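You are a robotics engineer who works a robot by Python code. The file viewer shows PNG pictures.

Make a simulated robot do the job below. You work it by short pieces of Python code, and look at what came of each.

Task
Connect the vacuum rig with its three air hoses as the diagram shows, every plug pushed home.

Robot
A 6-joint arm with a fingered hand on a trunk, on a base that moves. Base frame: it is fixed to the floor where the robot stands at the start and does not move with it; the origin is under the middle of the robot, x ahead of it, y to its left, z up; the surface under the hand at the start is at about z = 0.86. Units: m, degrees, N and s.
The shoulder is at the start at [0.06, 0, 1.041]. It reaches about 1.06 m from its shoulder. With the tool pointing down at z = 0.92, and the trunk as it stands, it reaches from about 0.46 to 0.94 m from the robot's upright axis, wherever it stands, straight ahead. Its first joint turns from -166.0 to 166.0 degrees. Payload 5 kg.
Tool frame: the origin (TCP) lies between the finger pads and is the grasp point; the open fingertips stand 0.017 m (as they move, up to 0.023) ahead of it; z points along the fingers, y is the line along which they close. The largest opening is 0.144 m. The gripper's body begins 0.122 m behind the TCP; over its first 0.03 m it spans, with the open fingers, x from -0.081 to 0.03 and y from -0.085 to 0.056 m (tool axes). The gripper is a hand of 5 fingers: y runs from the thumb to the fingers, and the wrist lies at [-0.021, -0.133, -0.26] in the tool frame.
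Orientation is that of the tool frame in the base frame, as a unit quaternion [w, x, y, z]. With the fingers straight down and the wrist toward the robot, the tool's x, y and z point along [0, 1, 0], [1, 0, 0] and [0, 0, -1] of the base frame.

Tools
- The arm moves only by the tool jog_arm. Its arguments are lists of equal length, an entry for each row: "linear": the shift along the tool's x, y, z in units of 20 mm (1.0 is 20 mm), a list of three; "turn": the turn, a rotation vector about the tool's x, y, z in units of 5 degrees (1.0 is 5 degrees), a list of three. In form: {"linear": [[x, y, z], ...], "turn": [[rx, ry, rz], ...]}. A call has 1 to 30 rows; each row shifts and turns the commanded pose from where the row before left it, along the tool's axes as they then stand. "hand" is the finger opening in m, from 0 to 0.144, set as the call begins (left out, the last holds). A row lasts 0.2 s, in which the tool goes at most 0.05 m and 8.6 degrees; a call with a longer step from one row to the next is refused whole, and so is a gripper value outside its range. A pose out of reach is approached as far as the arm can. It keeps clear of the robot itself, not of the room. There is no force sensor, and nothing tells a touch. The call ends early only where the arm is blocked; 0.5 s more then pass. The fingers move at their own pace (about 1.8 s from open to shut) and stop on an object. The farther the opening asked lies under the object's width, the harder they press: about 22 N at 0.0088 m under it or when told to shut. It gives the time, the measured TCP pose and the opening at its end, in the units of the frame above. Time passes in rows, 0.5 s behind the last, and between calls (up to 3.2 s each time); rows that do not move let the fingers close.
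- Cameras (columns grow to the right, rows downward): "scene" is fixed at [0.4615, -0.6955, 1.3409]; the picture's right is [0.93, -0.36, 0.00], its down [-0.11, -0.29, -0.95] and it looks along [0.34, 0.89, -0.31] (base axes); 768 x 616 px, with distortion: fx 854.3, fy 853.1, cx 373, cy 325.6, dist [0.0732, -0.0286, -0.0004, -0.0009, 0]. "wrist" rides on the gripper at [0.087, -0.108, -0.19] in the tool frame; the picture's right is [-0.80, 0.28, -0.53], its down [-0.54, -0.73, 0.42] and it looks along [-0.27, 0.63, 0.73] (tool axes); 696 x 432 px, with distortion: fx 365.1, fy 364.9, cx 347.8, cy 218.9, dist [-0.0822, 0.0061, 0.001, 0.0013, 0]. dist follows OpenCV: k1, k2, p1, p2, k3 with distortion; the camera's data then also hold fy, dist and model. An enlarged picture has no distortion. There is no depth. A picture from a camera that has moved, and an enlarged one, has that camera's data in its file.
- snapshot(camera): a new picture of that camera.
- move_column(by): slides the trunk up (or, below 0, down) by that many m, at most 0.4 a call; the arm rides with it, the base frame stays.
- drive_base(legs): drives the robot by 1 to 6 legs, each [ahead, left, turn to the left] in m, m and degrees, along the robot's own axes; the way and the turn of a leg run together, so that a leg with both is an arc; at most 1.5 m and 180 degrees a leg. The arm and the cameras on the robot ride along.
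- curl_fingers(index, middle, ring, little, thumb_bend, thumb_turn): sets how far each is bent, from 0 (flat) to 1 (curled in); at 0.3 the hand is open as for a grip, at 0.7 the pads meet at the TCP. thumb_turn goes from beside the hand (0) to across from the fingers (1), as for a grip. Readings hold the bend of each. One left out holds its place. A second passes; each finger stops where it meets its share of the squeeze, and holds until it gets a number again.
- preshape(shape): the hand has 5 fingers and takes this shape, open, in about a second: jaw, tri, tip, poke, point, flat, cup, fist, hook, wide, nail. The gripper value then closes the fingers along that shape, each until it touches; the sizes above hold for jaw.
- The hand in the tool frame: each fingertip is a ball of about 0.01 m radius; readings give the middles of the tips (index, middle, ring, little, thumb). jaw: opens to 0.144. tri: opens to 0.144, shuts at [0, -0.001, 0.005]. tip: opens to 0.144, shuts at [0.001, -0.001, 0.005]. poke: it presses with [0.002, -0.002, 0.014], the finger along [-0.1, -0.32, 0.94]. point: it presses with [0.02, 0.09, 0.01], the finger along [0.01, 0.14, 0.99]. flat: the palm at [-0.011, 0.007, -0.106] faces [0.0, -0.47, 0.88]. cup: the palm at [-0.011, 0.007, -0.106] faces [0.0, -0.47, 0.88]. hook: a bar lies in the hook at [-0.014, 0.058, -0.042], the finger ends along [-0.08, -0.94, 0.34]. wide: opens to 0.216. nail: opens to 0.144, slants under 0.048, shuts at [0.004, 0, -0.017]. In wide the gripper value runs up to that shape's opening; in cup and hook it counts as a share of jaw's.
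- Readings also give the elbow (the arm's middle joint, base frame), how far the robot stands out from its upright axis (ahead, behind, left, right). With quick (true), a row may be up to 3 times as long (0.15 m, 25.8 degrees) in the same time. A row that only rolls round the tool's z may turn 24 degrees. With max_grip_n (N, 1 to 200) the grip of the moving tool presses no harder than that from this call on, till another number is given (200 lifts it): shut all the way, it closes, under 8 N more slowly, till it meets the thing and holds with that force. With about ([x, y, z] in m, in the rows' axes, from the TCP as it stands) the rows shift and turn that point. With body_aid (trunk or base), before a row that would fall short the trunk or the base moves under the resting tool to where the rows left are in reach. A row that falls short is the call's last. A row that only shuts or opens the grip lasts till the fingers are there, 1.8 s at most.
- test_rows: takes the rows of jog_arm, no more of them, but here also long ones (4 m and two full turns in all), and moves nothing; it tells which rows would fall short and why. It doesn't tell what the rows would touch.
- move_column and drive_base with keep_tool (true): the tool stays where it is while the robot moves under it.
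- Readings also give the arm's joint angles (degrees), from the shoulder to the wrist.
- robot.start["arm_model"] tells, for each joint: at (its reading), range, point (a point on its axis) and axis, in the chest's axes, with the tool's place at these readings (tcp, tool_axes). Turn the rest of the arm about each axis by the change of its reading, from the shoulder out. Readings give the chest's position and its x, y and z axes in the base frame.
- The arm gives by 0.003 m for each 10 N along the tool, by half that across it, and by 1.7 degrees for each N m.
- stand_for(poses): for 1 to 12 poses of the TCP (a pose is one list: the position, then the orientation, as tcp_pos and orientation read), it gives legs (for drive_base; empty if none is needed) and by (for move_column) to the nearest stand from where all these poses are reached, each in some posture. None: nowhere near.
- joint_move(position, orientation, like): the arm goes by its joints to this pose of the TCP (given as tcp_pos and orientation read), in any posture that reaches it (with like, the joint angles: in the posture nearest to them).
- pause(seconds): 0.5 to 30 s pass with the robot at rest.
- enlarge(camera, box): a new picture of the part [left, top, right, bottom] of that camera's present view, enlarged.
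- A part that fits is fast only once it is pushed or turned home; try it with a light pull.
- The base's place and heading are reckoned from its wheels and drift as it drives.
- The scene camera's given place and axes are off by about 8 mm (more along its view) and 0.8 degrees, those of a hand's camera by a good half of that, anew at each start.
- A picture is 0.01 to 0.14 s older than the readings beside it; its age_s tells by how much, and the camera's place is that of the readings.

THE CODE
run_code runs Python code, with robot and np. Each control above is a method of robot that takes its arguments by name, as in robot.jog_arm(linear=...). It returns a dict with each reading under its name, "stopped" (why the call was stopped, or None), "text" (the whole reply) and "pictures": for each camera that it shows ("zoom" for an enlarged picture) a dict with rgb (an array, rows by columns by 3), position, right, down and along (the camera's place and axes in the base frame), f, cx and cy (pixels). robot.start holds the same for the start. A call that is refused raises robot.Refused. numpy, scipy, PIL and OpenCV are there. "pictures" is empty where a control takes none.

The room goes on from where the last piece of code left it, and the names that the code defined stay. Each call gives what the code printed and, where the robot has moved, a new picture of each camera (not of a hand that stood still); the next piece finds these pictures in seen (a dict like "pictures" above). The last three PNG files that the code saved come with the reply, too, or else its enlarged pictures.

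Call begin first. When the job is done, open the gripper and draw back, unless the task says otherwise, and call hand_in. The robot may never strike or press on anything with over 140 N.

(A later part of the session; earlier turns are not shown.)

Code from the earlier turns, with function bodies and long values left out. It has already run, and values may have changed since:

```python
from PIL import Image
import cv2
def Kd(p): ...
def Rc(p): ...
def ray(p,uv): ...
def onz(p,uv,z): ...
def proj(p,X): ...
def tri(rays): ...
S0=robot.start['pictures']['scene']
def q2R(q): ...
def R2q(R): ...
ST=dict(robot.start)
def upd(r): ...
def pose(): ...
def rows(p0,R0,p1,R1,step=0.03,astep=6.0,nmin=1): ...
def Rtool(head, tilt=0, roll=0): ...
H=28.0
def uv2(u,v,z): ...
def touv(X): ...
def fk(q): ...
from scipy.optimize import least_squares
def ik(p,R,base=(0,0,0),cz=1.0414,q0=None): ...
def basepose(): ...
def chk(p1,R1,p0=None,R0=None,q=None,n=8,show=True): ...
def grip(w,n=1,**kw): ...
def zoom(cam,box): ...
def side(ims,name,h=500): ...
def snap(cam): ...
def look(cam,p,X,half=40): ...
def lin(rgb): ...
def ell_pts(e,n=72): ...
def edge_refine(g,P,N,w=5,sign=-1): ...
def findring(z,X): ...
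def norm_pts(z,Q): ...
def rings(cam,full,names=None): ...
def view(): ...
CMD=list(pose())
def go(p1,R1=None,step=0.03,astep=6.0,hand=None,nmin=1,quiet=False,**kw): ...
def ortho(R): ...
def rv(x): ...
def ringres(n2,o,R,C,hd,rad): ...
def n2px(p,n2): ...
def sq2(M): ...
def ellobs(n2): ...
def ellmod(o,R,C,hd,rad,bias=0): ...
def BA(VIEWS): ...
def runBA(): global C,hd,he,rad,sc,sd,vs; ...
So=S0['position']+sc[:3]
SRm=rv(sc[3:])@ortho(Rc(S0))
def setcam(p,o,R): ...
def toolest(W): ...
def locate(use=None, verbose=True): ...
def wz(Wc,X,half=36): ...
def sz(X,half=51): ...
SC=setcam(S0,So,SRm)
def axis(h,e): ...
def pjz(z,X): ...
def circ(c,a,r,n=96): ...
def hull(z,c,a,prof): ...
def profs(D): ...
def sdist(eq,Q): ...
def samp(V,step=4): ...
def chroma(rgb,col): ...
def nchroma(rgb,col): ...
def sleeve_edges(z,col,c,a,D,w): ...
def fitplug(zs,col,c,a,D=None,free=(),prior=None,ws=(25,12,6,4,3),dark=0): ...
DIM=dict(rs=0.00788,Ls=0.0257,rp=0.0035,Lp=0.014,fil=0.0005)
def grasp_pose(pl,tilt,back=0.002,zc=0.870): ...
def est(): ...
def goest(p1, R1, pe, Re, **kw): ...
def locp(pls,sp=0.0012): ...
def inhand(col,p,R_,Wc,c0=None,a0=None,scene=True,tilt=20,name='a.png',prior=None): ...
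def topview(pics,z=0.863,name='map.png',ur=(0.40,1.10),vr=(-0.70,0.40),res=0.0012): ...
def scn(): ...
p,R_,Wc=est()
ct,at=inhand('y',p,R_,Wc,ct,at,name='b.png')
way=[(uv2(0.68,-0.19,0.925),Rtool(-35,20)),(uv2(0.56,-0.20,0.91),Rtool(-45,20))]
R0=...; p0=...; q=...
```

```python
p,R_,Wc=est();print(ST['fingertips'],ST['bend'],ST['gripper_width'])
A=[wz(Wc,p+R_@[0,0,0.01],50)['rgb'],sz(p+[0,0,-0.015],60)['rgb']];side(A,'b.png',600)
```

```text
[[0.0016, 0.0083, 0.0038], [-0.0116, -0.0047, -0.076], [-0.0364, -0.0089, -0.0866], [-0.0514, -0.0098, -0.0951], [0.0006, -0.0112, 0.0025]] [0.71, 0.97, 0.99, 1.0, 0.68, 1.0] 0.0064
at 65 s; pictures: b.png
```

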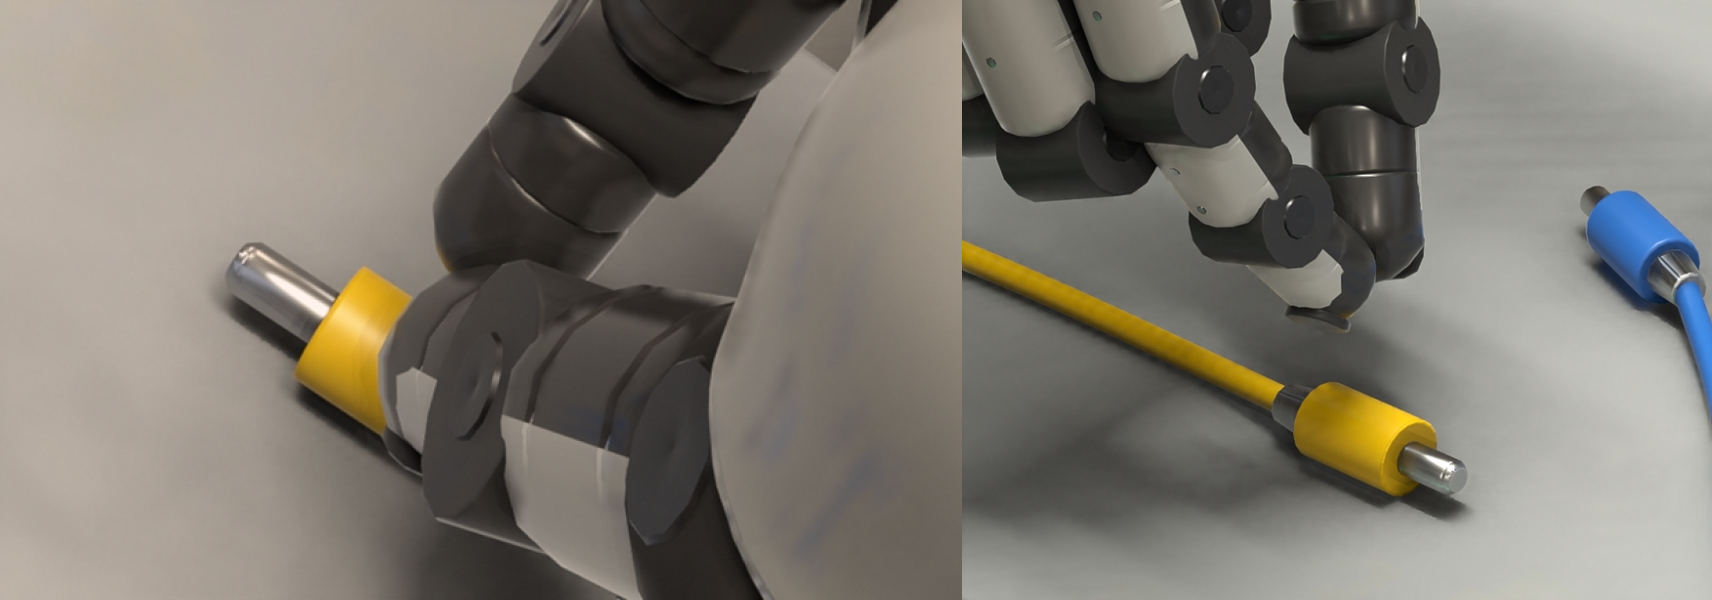

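```python
CMD[:]=[p,R_]
a,b=uv2(0.56,-0.25,0.98),Rtool(-72,22)
q,e=chk(a,b,n=3)
go(CMD[0]+[0,0,0.04])
if e<0.01: go(a,b)
grip(0.016,n=2);p,R_,Wc=est()
def mark(z,p,R):
    im=z['rgb'].copy()
    for f in (ST['fingertips'][0],ST['fingertips'][4],[0,0,0]):
        q=pjz(z,p+R@np.array(f))[0];cv2.circle(im,(int(q[0]),int(q[1])),3,(255,0,0),-1)
    return im
A=[mark(sz(p+R_@[0,0,-0.02],60),p,R_)]
upd(robot.preshape(shape='nail'));grip(0.016,n=3);A.append(mark(sz(p+R_@[0,0,-0.02],60),p,R_))
side(A,'a.png',614)
grip(0.026,n=3);A=[mark(sz(p+R_@[0,0,-0.02],60),p,R_)]
grip(0.010,n=3);A.append(mark(sz(p+R_@[0,0,-0.02],60),p,R_))
side(A,'b.png',614)
```

```text
[  7.  19.   0. 104. -61. 111. 143.] 0.0
[ 10.  21.   0.  98. -63. 119. 142.] 0.0
[ 13.  23.   0.  92. -66. 128. 140.] 0.0
go: uvz [ 0.5586 -0.2005  0.9497] err mm [-0.4  0.  -1. ] deg [-0.02 -0.01  0.  ] w 0.0 cz 1.0408
go: uvz [ 0.5603 -0.2501  0.9784] err mm [ 0.3 -0.1 -1.6] deg [0.16 0.06 0.04] w 0.0 cz 1.0408
grip 0.0156 [0.64, 0.93, 0.95, 0.96, 0.65, 1.0] [[0.0013, 0.0183, 0.0059], [-0.0117, -0.0046, -0.0672], [-0.035, -0.01, -0.0791], [-0.0515, -0.0113, -0.0883], [0.0003, -0.0188, 0.0036]]
grip 0.016 [0.73, 0.93, 0.95, 0.96, 0.5, 1.0] [[0.0037, 0.0191, -0.0159], [-0.0125, -0.0048, -0.067], [-0.0351, -0.0101, -0.0792], [-0.0522, -0.0115, -0.0878], [0.0022, -0.0189, -0.0184]]
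grip 0.0237 [0.72, 0.93, 0.95, 0.96, 0.48, 1.0] [[0.0039, 0.0233, -0.0162], [-0.0125, -0.0048, -0.067], [-0.0351, -0.0101, -0.0792], [-0.0522, -0.0115, -0.0878], [0.0027, -0.0241, -0.0185]]
grip 0.0089 [0.73, 0.93, 0.95, 0.96, 0.53, 1.0] [[0.0047, 0.0157, -0.0162], [-0.0119, -0.0058, -0.0673], [-0.0351, -0.0101, -0.0792], [-0.0511, -0.0105, -0.0878], [0.0029, -0.0162, -0.0182]]
at 76 s; pictures: scene, wrist, a.png, b.png
```

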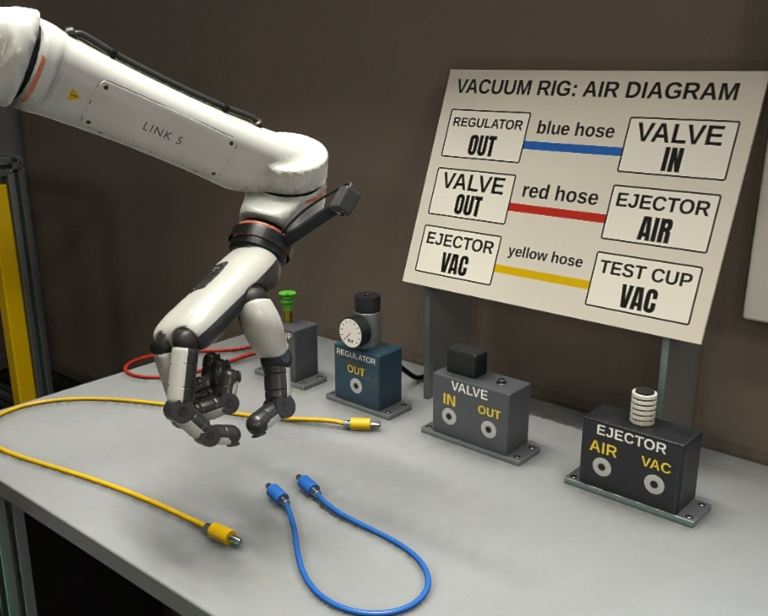

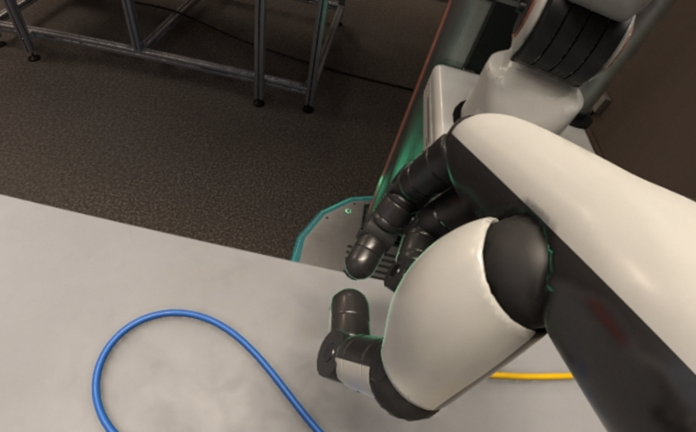

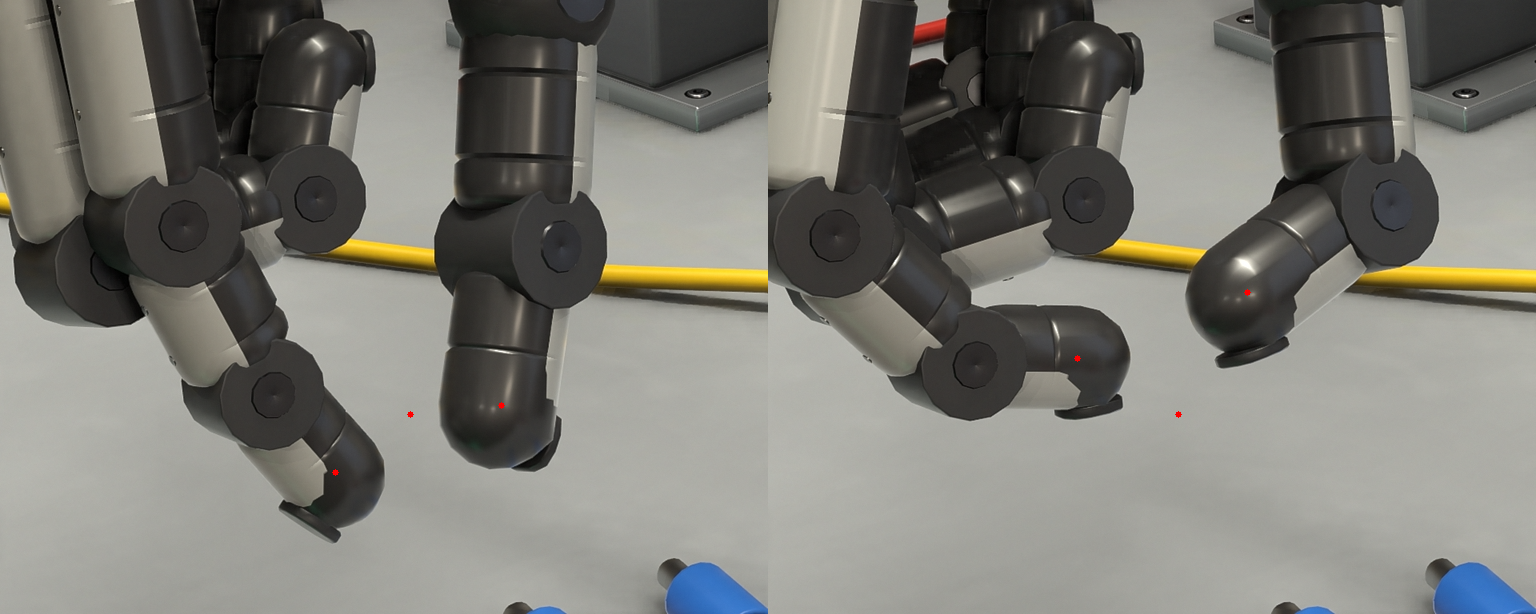

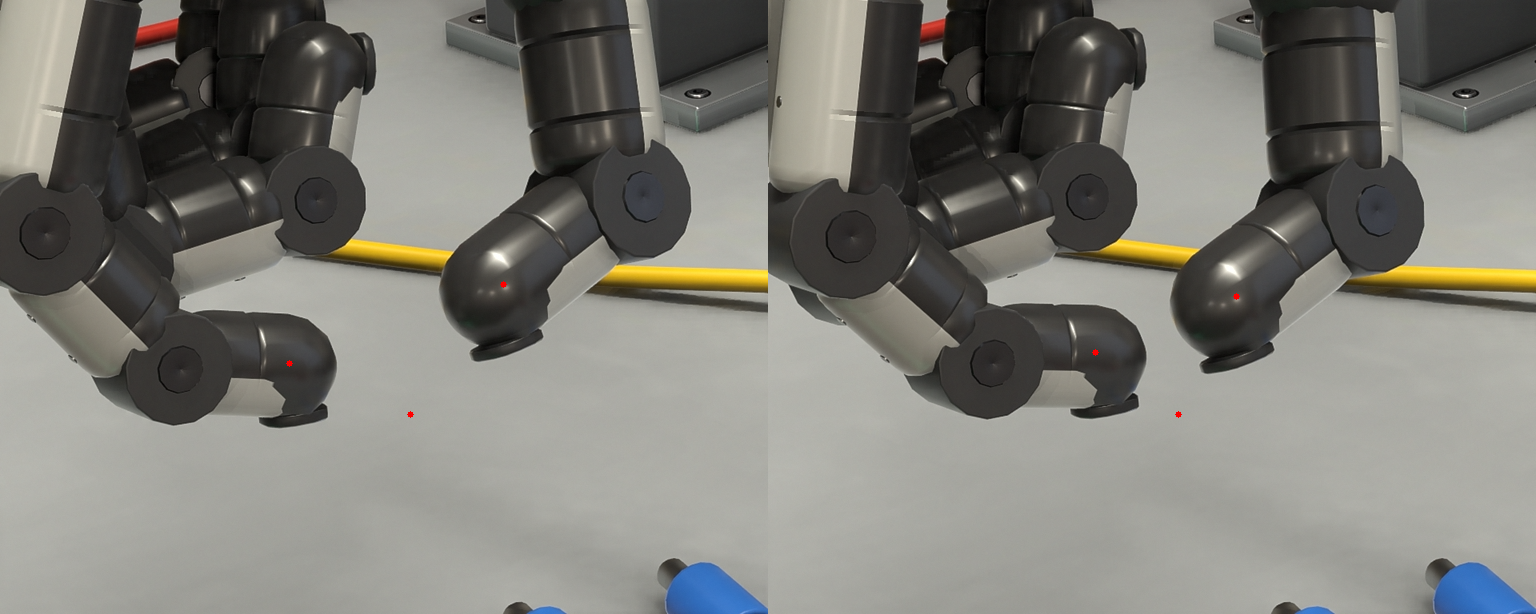

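```python
grip(0.028,n=2)
p,R_,Wc=est()
X=onz(SC,(223,534),0.868);print(touv(X))
zprior=lambda c,a:np.array([(c[2]-0.8683)/0.0005,a[2]/0.01])
c,a,E,ims=fitplug([sz(X)],'y',X,axis(np.radians(-62),0),prior=zprior);y2=(c,a)
NP=np.array([0.0035,0.0,-0.0172])
def npose(pl,tilt,back=0.002,zc=0.873):
    c,a=pl;h=np.degrees(np.arctan2(a[1],a[0]));R=Rtool(h,tilt)
    g=c-a*back;g[2]=zc
    return g-R@NP,R
g,R=npose(y2,15);print(touv(g));chk(g,R,n=2)
goest(g+[0,0,0.03],R,p,R_)
p,R_,Wc=locp([(y2,'y')]);print(touv(p-g)*1000)
side([ims[0],wz(Wc,y2[0],50)['rgb']],'a.png',500)
```

```text
grip 0.0244 [0.72, 0.93, 0.95, 0.96, 0.48, 1.0] [[0.0038, 0.0237, -0.0152], [-0.0119, -0.0058, -0.0673], [-0.0351, -0.0101, -0.0792], [-0.0511, -0.0105, -0.0878], [0.0038, -0.0253, -0.0176]]
[ 0.5577 -0.2098  0.868 ]
plug uvz [ 0.5599 -0.2049  0.8655] head -56.6 elev -0.4 {} n [87] medres 0.14
[ 0.5598 -0.204   0.8555]
[ 11.  24.   0.  99. -58. 114. 145.] 0.0
[  8.  26.   0. 105. -52. 101. 148.] 0.0
go: uvz [ 0.5601 -0.2037  0.8854] err mm [ 0.4  0.3 -0.1] deg [-0.24  0.15  0.06] w 0.0245 cz 1.0408
locp [ 0.5636 -0.2015  0.8849] corr [ 2.1  2.  -0.4] [-0.   -0.    0.45] n [104] med 0.18
[ 3.8408  2.492  29.4539]
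at 78 s; pictures: scene, wrist, a.png
```

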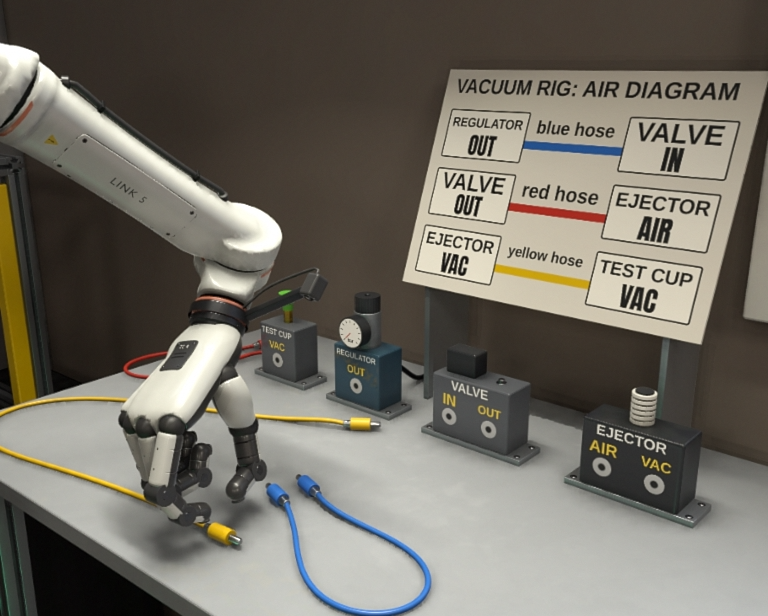

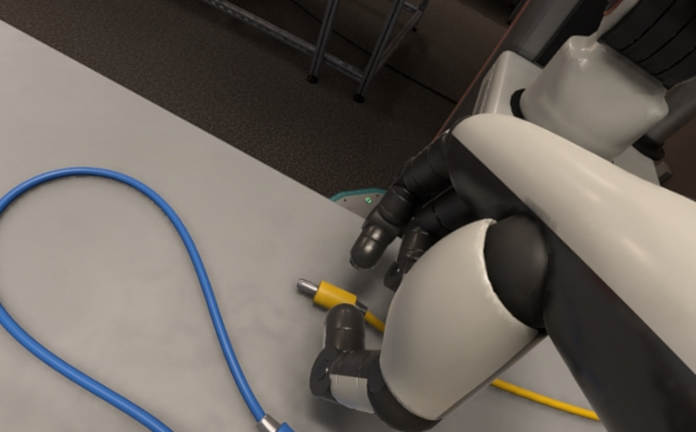

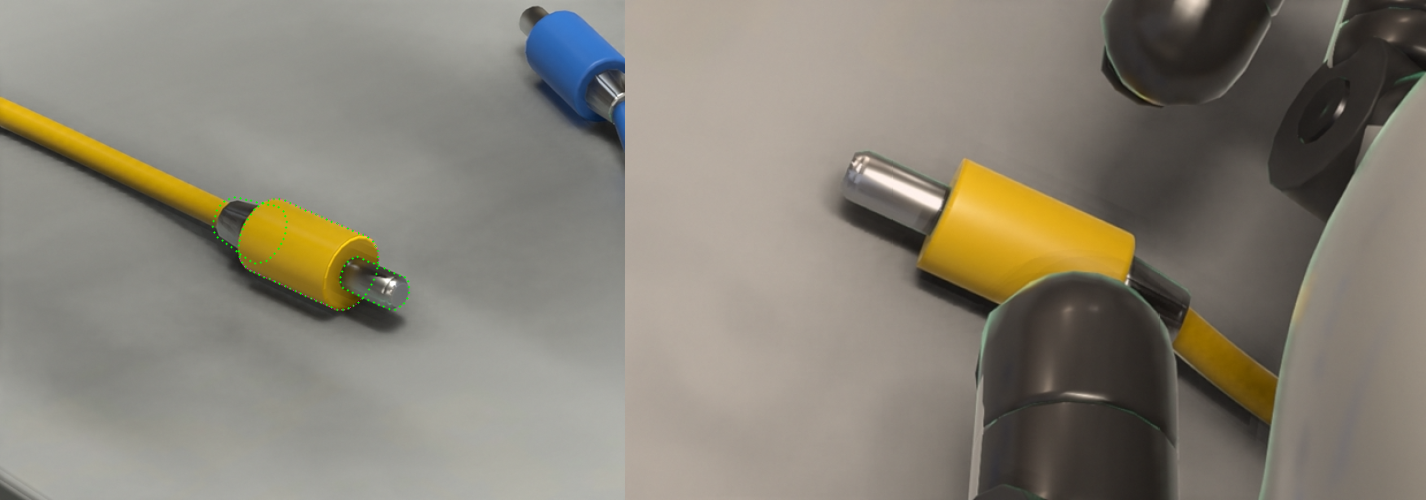

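```python
def rob(r,fs): return np.sign(r)*fs*np.sqrt(np.log1p((r/fs)**2))
def fitplug(zs,col,c,a,D=None,free=(),prior=None,ws=(25,12,6,4,3),dark=0,wt=None,quiet=False):
    D=dict(D or DIM);x=np.r_[c,np.arctan2(a[1],a[0]),np.arcsin(a[2]),[D[k] for k in free]];wt=wt or [1]*len(zs)
    def un(x):
        E=dict(D);E.update({k:x[5+i] for i,k in enumerate(free)});return x[:3],axis(x[3],x[4]),E
    x0=x.copy()
    for w in ws:
        c,a,E=un(x);Qs=[]
        for z in zs:
            Q,o=sleeve_edges(z,col,c,a,E,w);Qs.append(Q[o>dark])
        def f(x):
            c,a,E=un(x);r=[k*rob(sdist(hull(z,c,a,profs(E)['sl'])[1],Q),max(0.6,w/5)) for z,Q,k in zip(zs,Qs,wt)]
            r.append((x[:3]-x0[:3])/0.02);r.append((x[3:5]-x0[3:5])/0.3);r.append((x[5:]-x0[5:])/0.003)
            if prior: r.append(prior(c,a))
            return np.concatenate(r)
        s=least_squares(f,x,x_scale=np.r_[[1e-3]*3,.05,.05,[1e-3]*len(free)]);x=s.x
    c,a,E=un(x);r=f(x)
    if not quiet: print('plug uvz',touv(c),'head %.1f elev %.1f'%(np.degrees(x[3]),np.degrees(x[4])),{k:round(E[k]*1000,2) for k in free},'n',[len(Q) for Q in Qs],'medres %.2f'%np.median(np.abs(r)))
    ims=[]
    for z,Q in zip(zs,Qs):
        im=z['rgb'].copy()
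        for k,pr in profs(E).items():
            P,_=samp(hull(z,c,a,pr)[0],7)
            for q in P: cv2.circle(im,(int(round(q[0])),int(round(q[1]))),1,(0,255,0),-1)
        for q in Q: cv2.circle(im,(int(round(q[0])),int(round(q[1]))),0,(255,0,255),-1)
        ims.append(im)
    return c,a,E,ims
zprior=lambda c,a:np.array([(c[2]-0.8683)/0.0003,a[2]/0.01])
def onplug(pl,col,pe=None):
    # plug on the table as the wrist camera sees it now
    p,R_,Wc=pe or est()
    c,a,E,ims=fitplug([wz(Wc,pl[0])],col,pl[0],pl[1],prior=zprior,dark=25)
    return p,R_,Wc,(c,a),ims
print(fitplug([sz(X)],'y',X,axis(np.radians(-62),0),prior=zprior)[0])
p,R_,Wc,y2,ims=onplug(y2,'y')
g,R=npose(y2,15);print(touv(p-g)*1000)
goest(g+[0,0,0.012],R,p,R_,step=0.01)
p,R_,Wc,y2,ims=onplug(y2,'y');g,R=npose(y2,15);print(touv(p-g)*1000)
side([sz(y2[0])['rgb'],ims[0]],'a.png',500)
```

```text
plug uvz [ 0.5571 -0.2085  0.8682] head -57.0 elev 0.1 {} n [87] medres 0.21
[0.5898 0.0775 0.8682]
plug uvz [ 0.5588 -0.2069  0.868 ] head -57.2 elev -0.4 {} n [96] medres 0.32
[ 2.7687  2.461  29.8291]
go: uvz [ 0.5561 -0.2056  0.8674] err mm [-2.7  0.4 -0.1] deg [-0.18 -0.03  0.05] w 0.0245 cz 1.0408
plug uvz [ 0.5578 -0.2074  0.8685] head -57.1 elev 0.2 {} n [94] medres 0.08
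[-1.5817  0.247  12.0071]
at 79 s; pictures: scene, wrist, a.png
```

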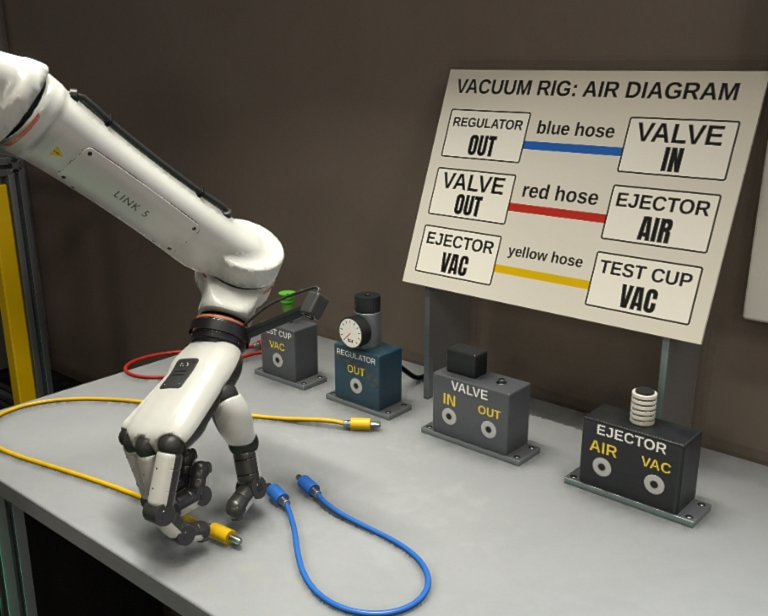

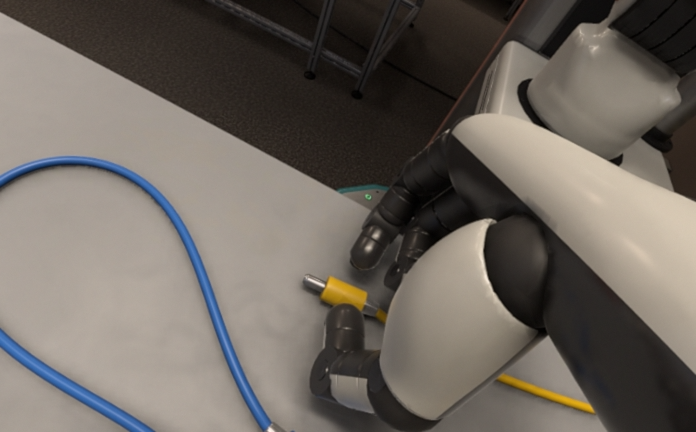

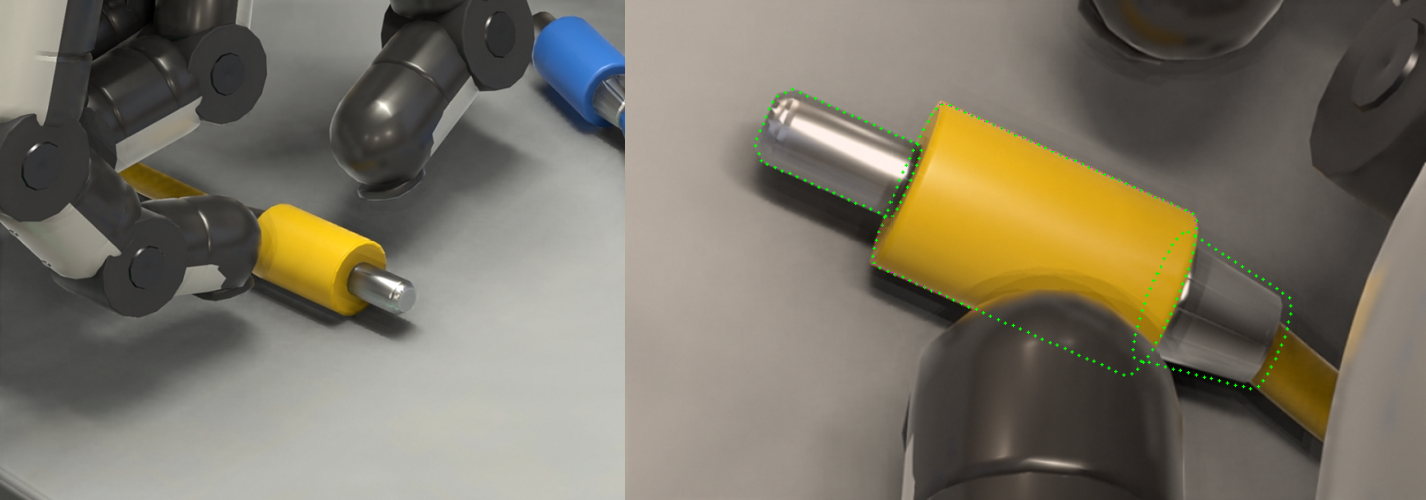

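```python
goest(g+[0,0,0.001],R,p,R_,step=0.004)
p,R_,Wc,pl,ims=onplug(y2,'y');print(touv(p-g)*1000,ST['fingertips'][0],ST['fingertips'][4],'plug in tool',R_.T@(pl[0]-p)*1000)
go(CMD[0]+[0,0,-0.003],step=0.004)
p,R_,Wc,pl,ims=onplug(y2,'y');print(touv(p-g)*1000,ST['fingertips'][0],ST['fingertips'][4],'plug in tool',R_.T@(pl[0]-p)*1000)
side([sz(y2[0])['rgb'],ims[0]],'a.png',500)
grip(0.0,n=3,max_grip_n=5)
p,R_,Wc=est()
ct,at=inhand('y',p,R_,Wc,np.array([0.004,0,-0.012]),tilt=15,name='b.png')
```

```text
go: uvz [ 0.557  -0.2055  0.8557] err mm [-0.7  1.  -0.8] deg [-0.01 -0.06 -0.03] w 0.0245 cz 1.0408
plug uvz [ 0.5588 -0.2069  0.8682] head -57.0 elev 0.1 {} n [109] medres 0.08
[-0.1851  0.419   0.2176] [0.0027, 0.0236, -0.0149] [0.0038, -0.0253, -0.0176] plug in tool [  4.1753  -1.1302 -11.7971]
go: uvz [ 0.5583 -0.2052  0.854 ] err mm [0.5 1.2 0.5] deg [-0.01 -0.06 -0.03] w 0.0249 cz 1.0408
plug uvz [ 0.5586 -0.2063  0.8687] head -57.0 elev -0.1 {} n [118] medres 0.23
[ 0.3936  1.0218 -0.8872] [0.0047, 0.0239, -0.0161] [0.0038, -0.0253, -0.0176] plug in tool [  4.5225  -0.4017 -13.3643]
grip 0.0127 [0.74, 0.94, 0.96, 0.97, 0.51, 1.0] [[0.0045, 0.0144, -0.0167], [-0.0122, -0.0056, -0.0704], [-0.0353, -0.0109, -0.0808], [-0.0509, -0.0112, -0.0897], [0.0024, -0.0174, -0.0191]]
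plug uvz [ 0.5589 -0.2068  0.8674] head -55.2 elev -0.2 {} n [55, 23] medres 0.28
in tool [  4.9  -0.6 -12.5] pitch 15.3 yaw -1.9
at 82 s; pictures: scene, wrist, a.png, b.png
```

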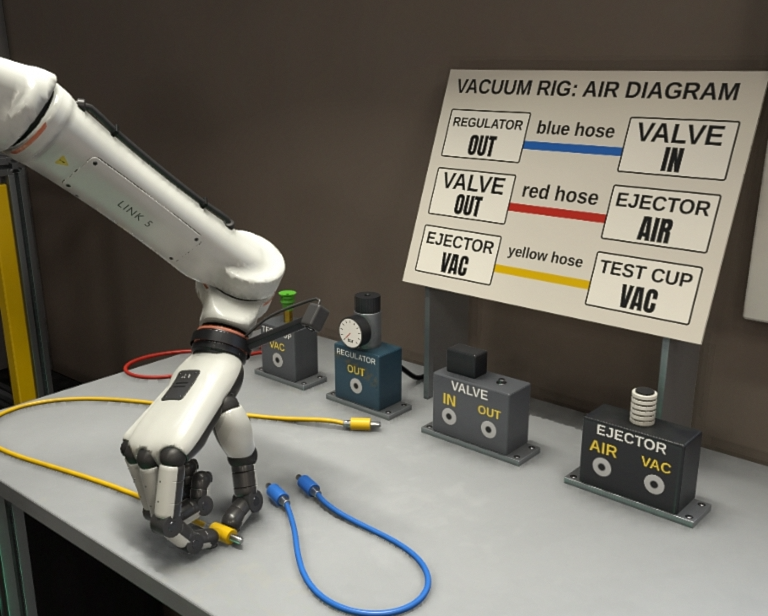

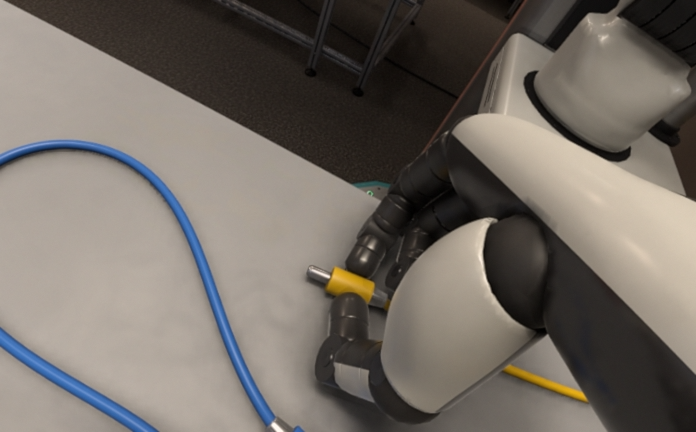

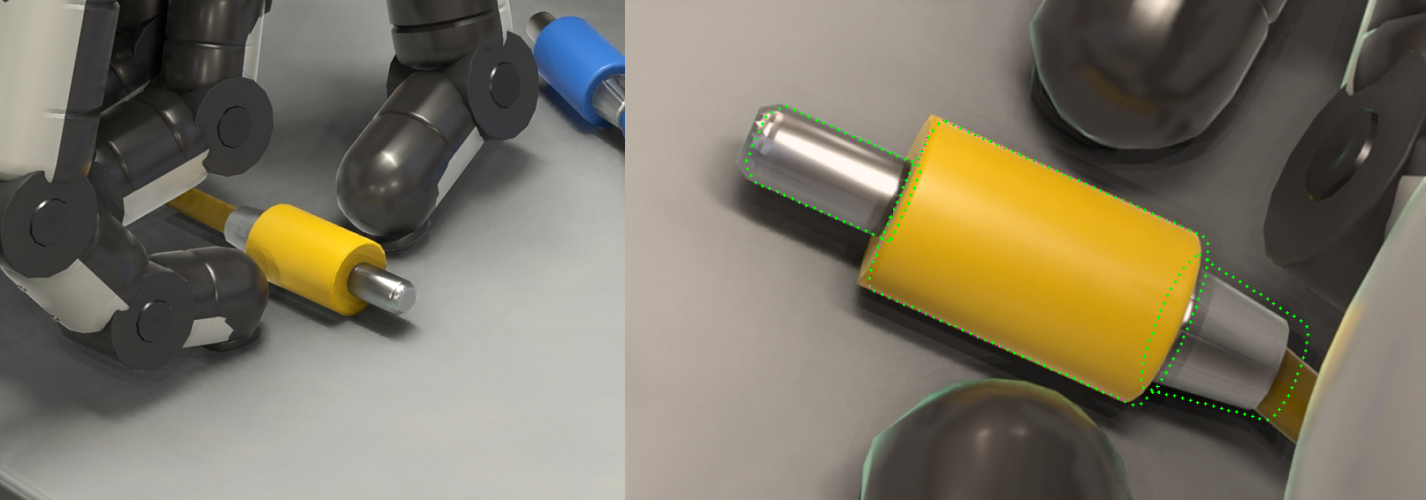

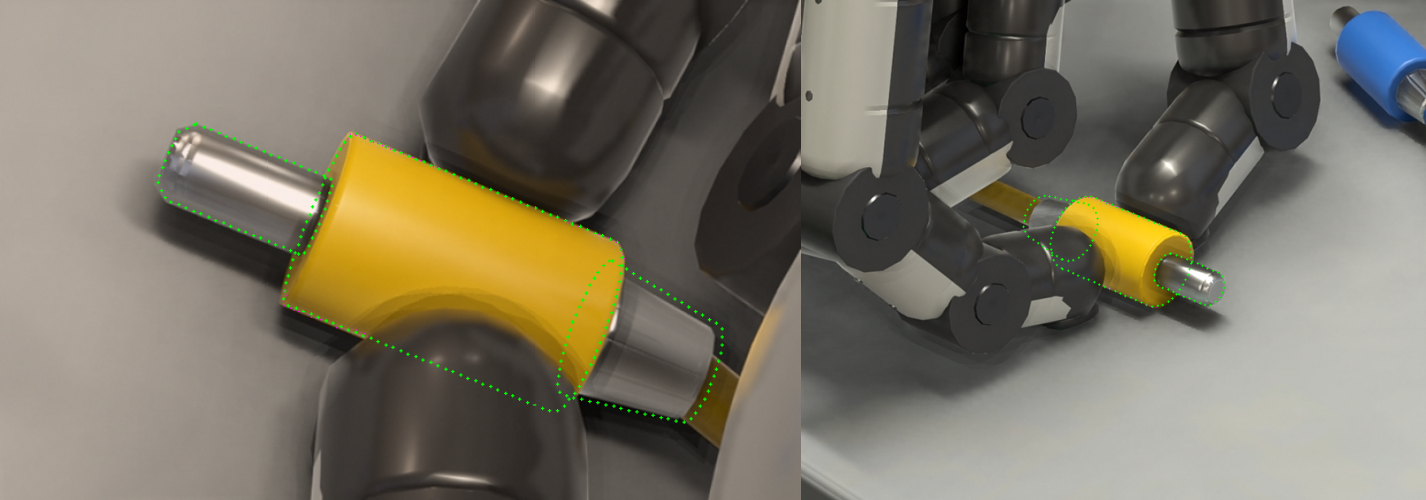

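```python
go(CMD[0]+[0,0,0.013],step=0.006)
p,R_,Wc=est()
ct,at=inhand('y',p,R_,Wc,ct,at,name='a.png');print(ST['fingertips'][0],ST['fingertips'][4])
for F,nm in [(10,'b.png'),(16,'c.png')]:
    grip(0.0,n=5,max_grip_n=F);p,R_,Wc=est()
    ct,at=inhand('y',p,R_,Wc,ct,at,name=nm)
```

```text
go: uvz [ 0.5579 -0.205   0.867 ] err mm [0.1 1.4 0.5] deg [-0.01 -0.06 -0.03] w 0.0104 cz 1.0407
plug uvz [ 0.56   -0.2081  0.881 ] head -55.0 elev 0.2 {} n [52, 45] medres 0.25
in tool [  5.6  -1.1 -12.3] pitch 14.8 yaw -2.2
[0.0049, 0.0143, -0.0159] [0.0028, -0.0185, -0.0194]
grip 0.0097 [0.74, 1.0, 1.0, 1.0, 0.52, 1.0] [[0.004, 0.0138, -0.0153], [-0.0121, -0.0033, -0.0829], [-0.0356, -0.0059, -0.0936], [-0.0528, -0.0083, -0.0996], [0.003, -0.0173, -0.0178]]
plug uvz [ 0.5592 -0.2081  0.8811] head -55.1 elev 0.1 {} n [57, 44] medres 0.32
in tool [  5.2  -1.2 -12.9] pitch 14.9 yaw -2.0
grip 0.0087 [0.74, 1.0, 1.0, 1.0, 0.52, 1.0] [[0.004, 0.0138, -0.0153], [-0.0121, -0.0033, -0.0829], [-0.0356, -0.0059, -0.0936], [-0.0528, -0.0083, -0.0996], [0.003, -0.0173, -0.0178]]
plug uvz [ 0.5592 -0.208   0.8809] head -54.1 elev 0.1 {} n [54, 43] medres 0.25
in tool [  5.   -1.2 -12.8] pitch 14.9 yaw -3.1
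at 85 s; pictures: scene, wrist, a.png, b.png, c.png
```

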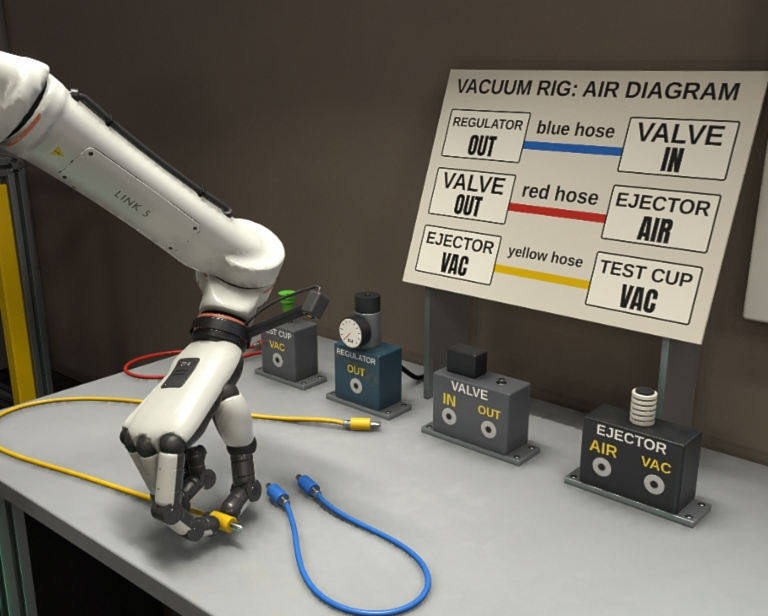

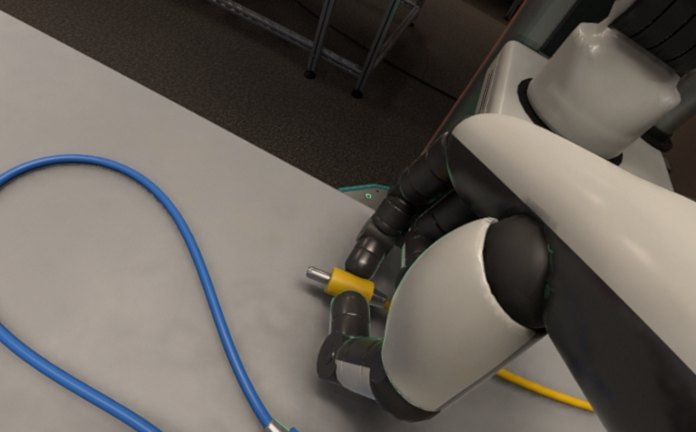

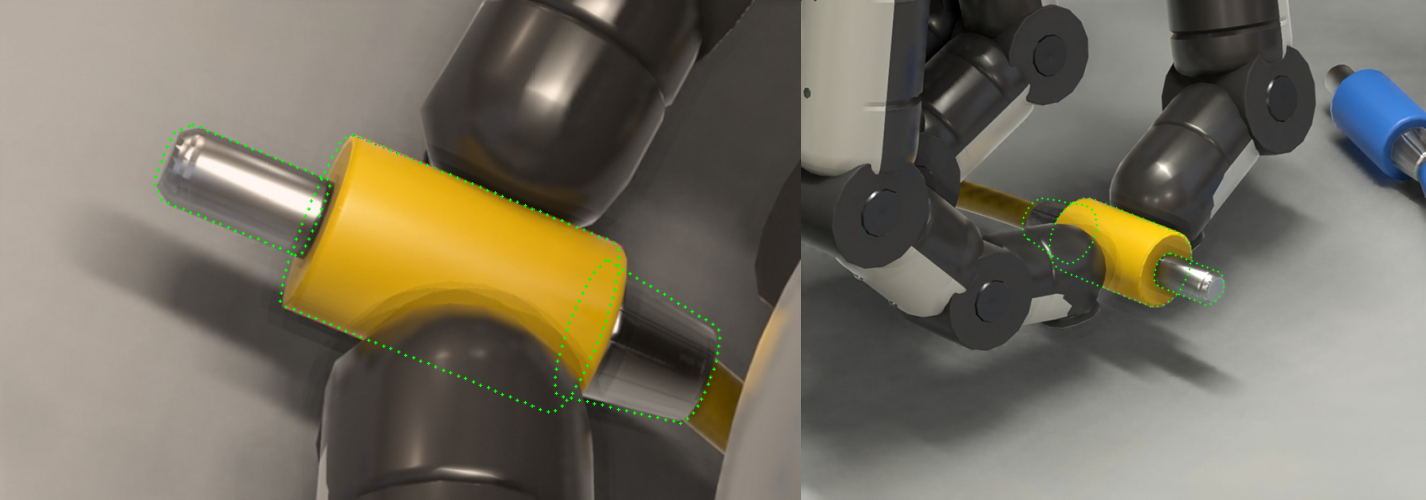

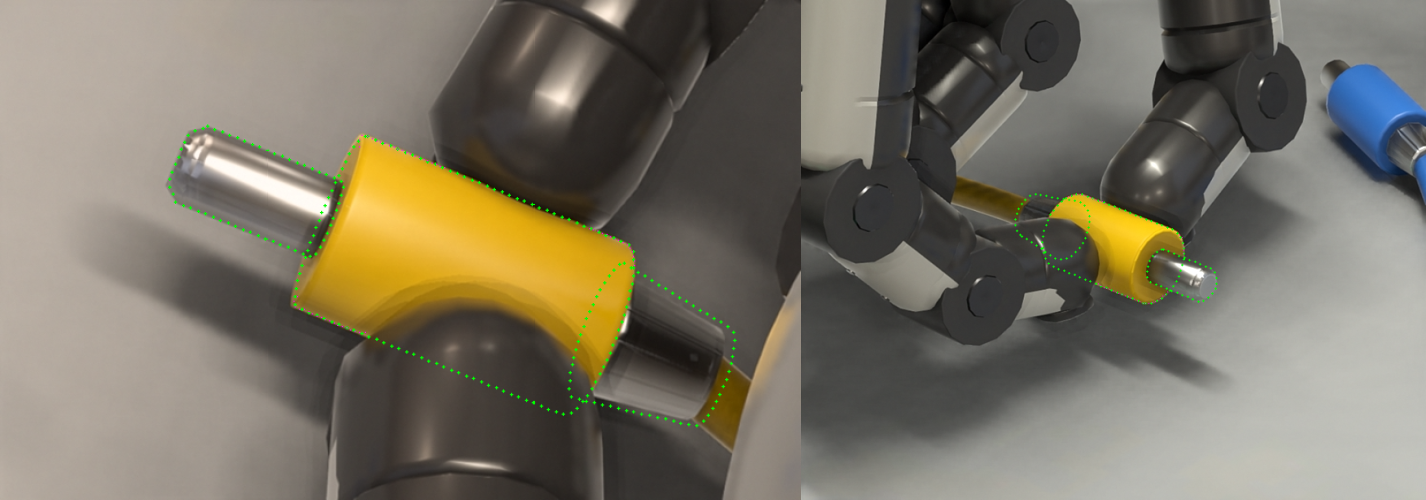

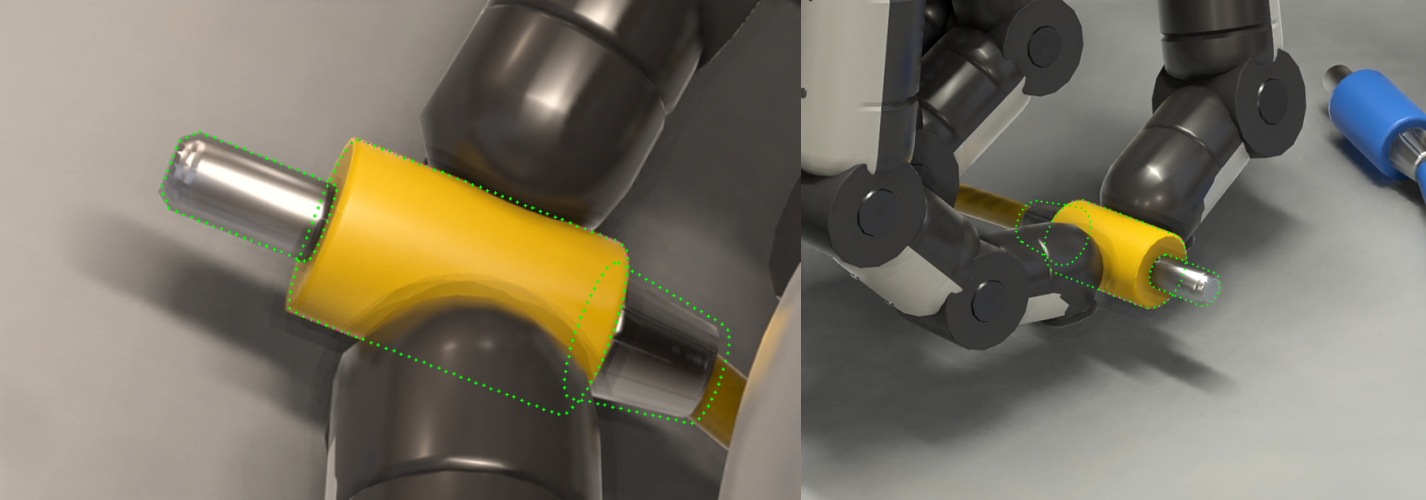

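```python
p0,R0=CMD[0].copy(),CMD[1].copy()
go(p0+uv2(0.0,0.02,0.01),Rtool(-20,15),step=0.01,astep=4)
p,R_,Wc=est();ct,at=inhand('y',p,R_,Wc,ct,at,name='a.png')
grip(0.0,n=5,max_grip_n=200)
p,R_,Wc=est();ct,at=inhand('y',p,R_,Wc,ct,at,name='b.png')
go(p0+uv2(0.0,0.0,0.0),Rtool(-50,15),step=0.01,astep=4)
p,R_,Wc=est();ct,at=inhand('y',p,R_,Wc,ct,at,name='c.png');print(ST['fingertips'])
```

```text
go: uvz [ 0.5579 -0.1859  0.8762] err mm [ 0.2  0.5 -0.3] deg [0.   0.09 0.14] w 0.0087 cz 1.0408
plug uvz [ 0.5596 -0.1855  0.8901] head -17.1 elev 0.2 {} n [55, 28] medres 0.29
in tool [  4.2  -1.3 -13.2] pitch 14.8 yaw -2.8
grip 0.0085 [0.74, 1.0, 1.0, 1.0, 0.53, 1.0] [[0.004, 0.0138, -0.0153], [-0.0121, -0.0033, -0.0829], [-0.0356, -0.0059, -0.0936], [-0.0528, -0.0083, -0.0996], [0.0036, -0.0159, -0.0181]]
plug uvz [ 0.5594 -0.1857  0.8902] head -19.7 elev -2.7 {} n [55, 24] medres 0.29
in tool [  4.4  -1.  -13. ] pitch 17.6 yaw -0.5
go: uvz [ 0.5579 -0.2052  0.8668] err mm [0.1 1.2 0.3] deg [ 0.39  0.11 -0.09] w 0.0085 cz 1.0408
plug uvz [ 0.56   -0.2078  0.8806] head -47.6 elev -0.2 {} n [52, 43] medres 0.26
in tool [  5.   -0.8 -12.3] pitch 14.8 yaw -2.5
[[0.004, 0.0138, -0.0153], [-0.0121, -0.0033, -0.0829], [-0.0356, -0.0059, -0.0936], [-0.0528, -0.0083, -0.0996], [0.0036, -0.0159, -0.0181]]
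at 91 s; pictures: scene, wrist, a.png, b.png, c.png
```

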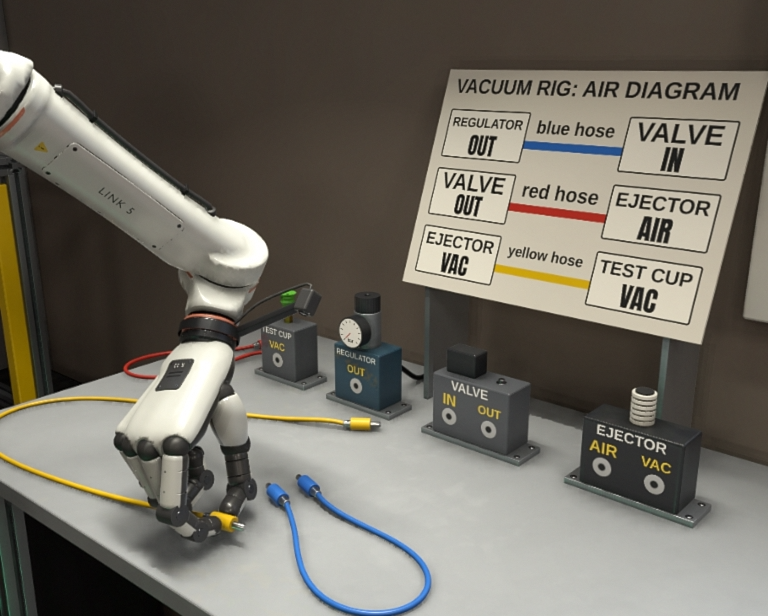

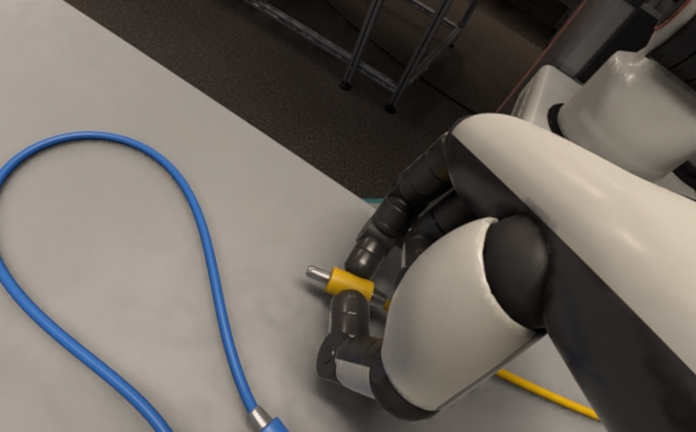

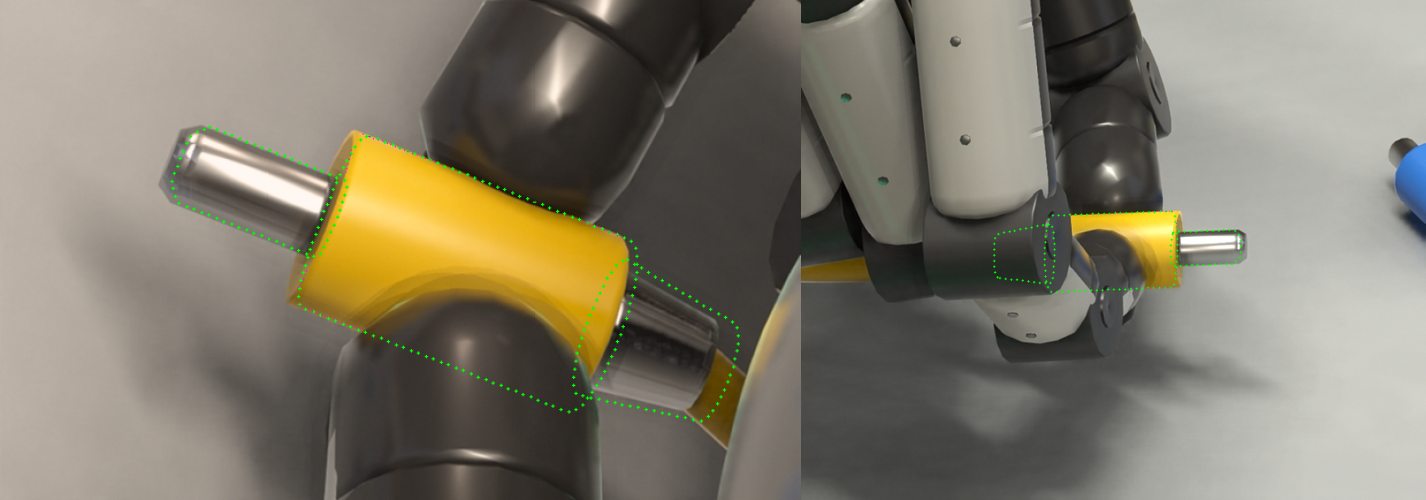

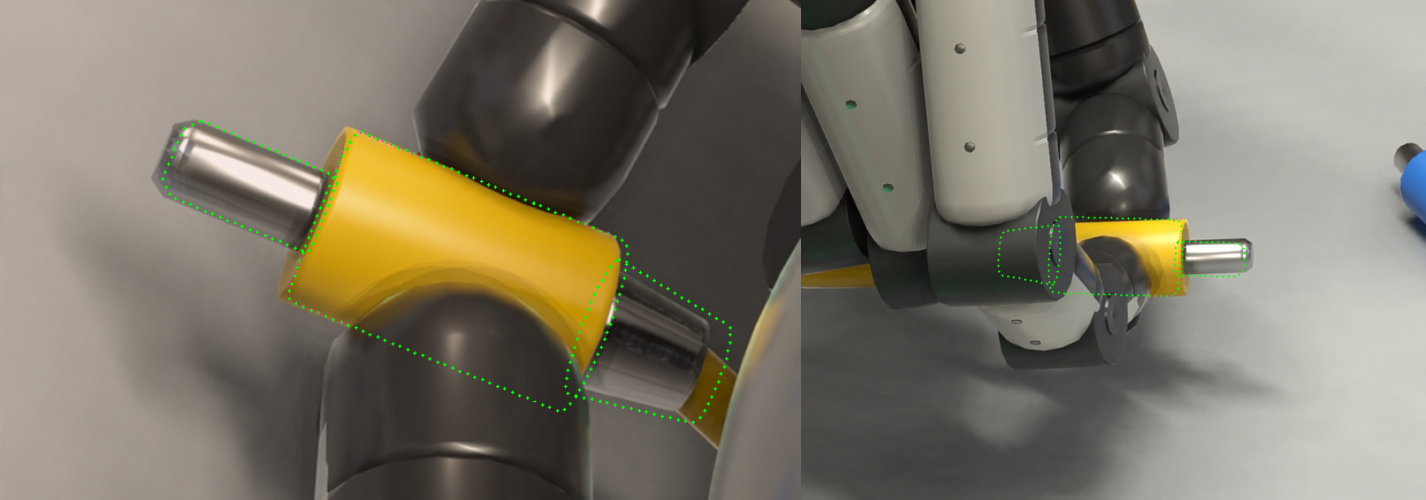

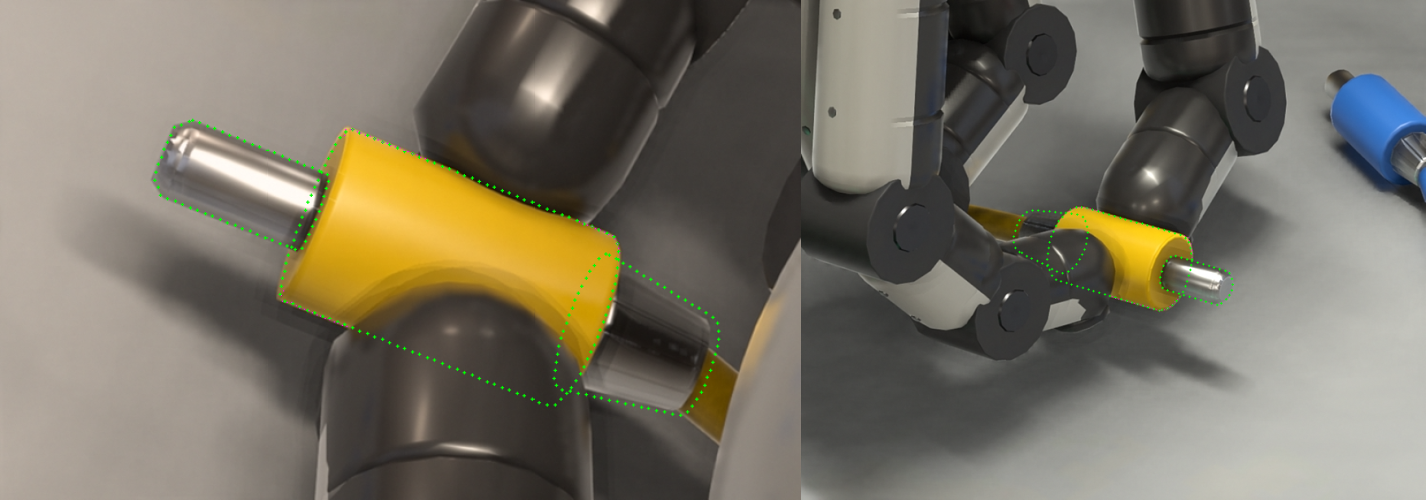

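```python
go(CMD[0]+[0,0,-0.011],step=0.005)
grip(0.028,n=3)
go(CMD[0]+[0,0,0.10],step=0.02)
topview([scn()])
p0,R0=CMD;q=None
for a,b in [(uv2(0.72,-0.1,0.98),Rtool(60,0)),(uv2(0.80,-0.04,0.92),Rtool(135,0)),(uv2(0.80,-0.04,0.86),Rtool(135,0)),(uv2(0.73,-0.04,0.86),Rtool(135,0))]:
    q,e=chk(a,b,p0,R0,q,3);p0,R0=a,b
```

```text
go: uvz [ 0.5577 -0.2062  0.8555] err mm [-0.1  0.3  0. ] deg [ 0.39  0.11 -0.09] w 0.0085 cz 1.0408
grip 0.0286 [0.71, 0.93, 0.95, 0.96, 0.48, 1.0] [[0.0034, 0.0249, -0.0159], [-0.0127, -0.0045, -0.068], [-0.035, -0.0098, -0.0794], [-0.0509, -0.011, -0.0888], [0.0031, -0.0256, -0.0173]]
go: uvz [ 0.5575 -0.2058  0.9568] err mm [-0.2  0.6  1.3] deg [0.45 0.03 0.03] w 0.0286 cz 1.0407
[ -1.  13.   0. 106. -67. 103. 114.] 0.0
[ -5.   9.   0. 110. -68.  84.  95.] 0.0
[ -3.   7.   0. 109. -58.  61.  68.] 0.0
[ -0.   7.   0. 112. -46.  39.  48.] 0.0
[  4.  11.   0. 110. -12.  25.   1.] 0.0
[  8.  19.   0. 103.  25.  32. -59.] 0.0
[  8.  20.   0. 104.  28.  30. -62.] 0.0
[  8.  22.   0. 105.  32.  28. -65.] 0.0
[  8.  24.   0. 106.  37.  26. -68.] 0.0
[  8.  21.   0. 110.  40.  25. -72.] 0.0
[  9.  18.   0. 115.  43.  24. -75.] 0.0
[  9.  15.   0. 119.  46.  23. -78.] 0.0
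at 95 s; pictures: scene, wrist, map.png
```

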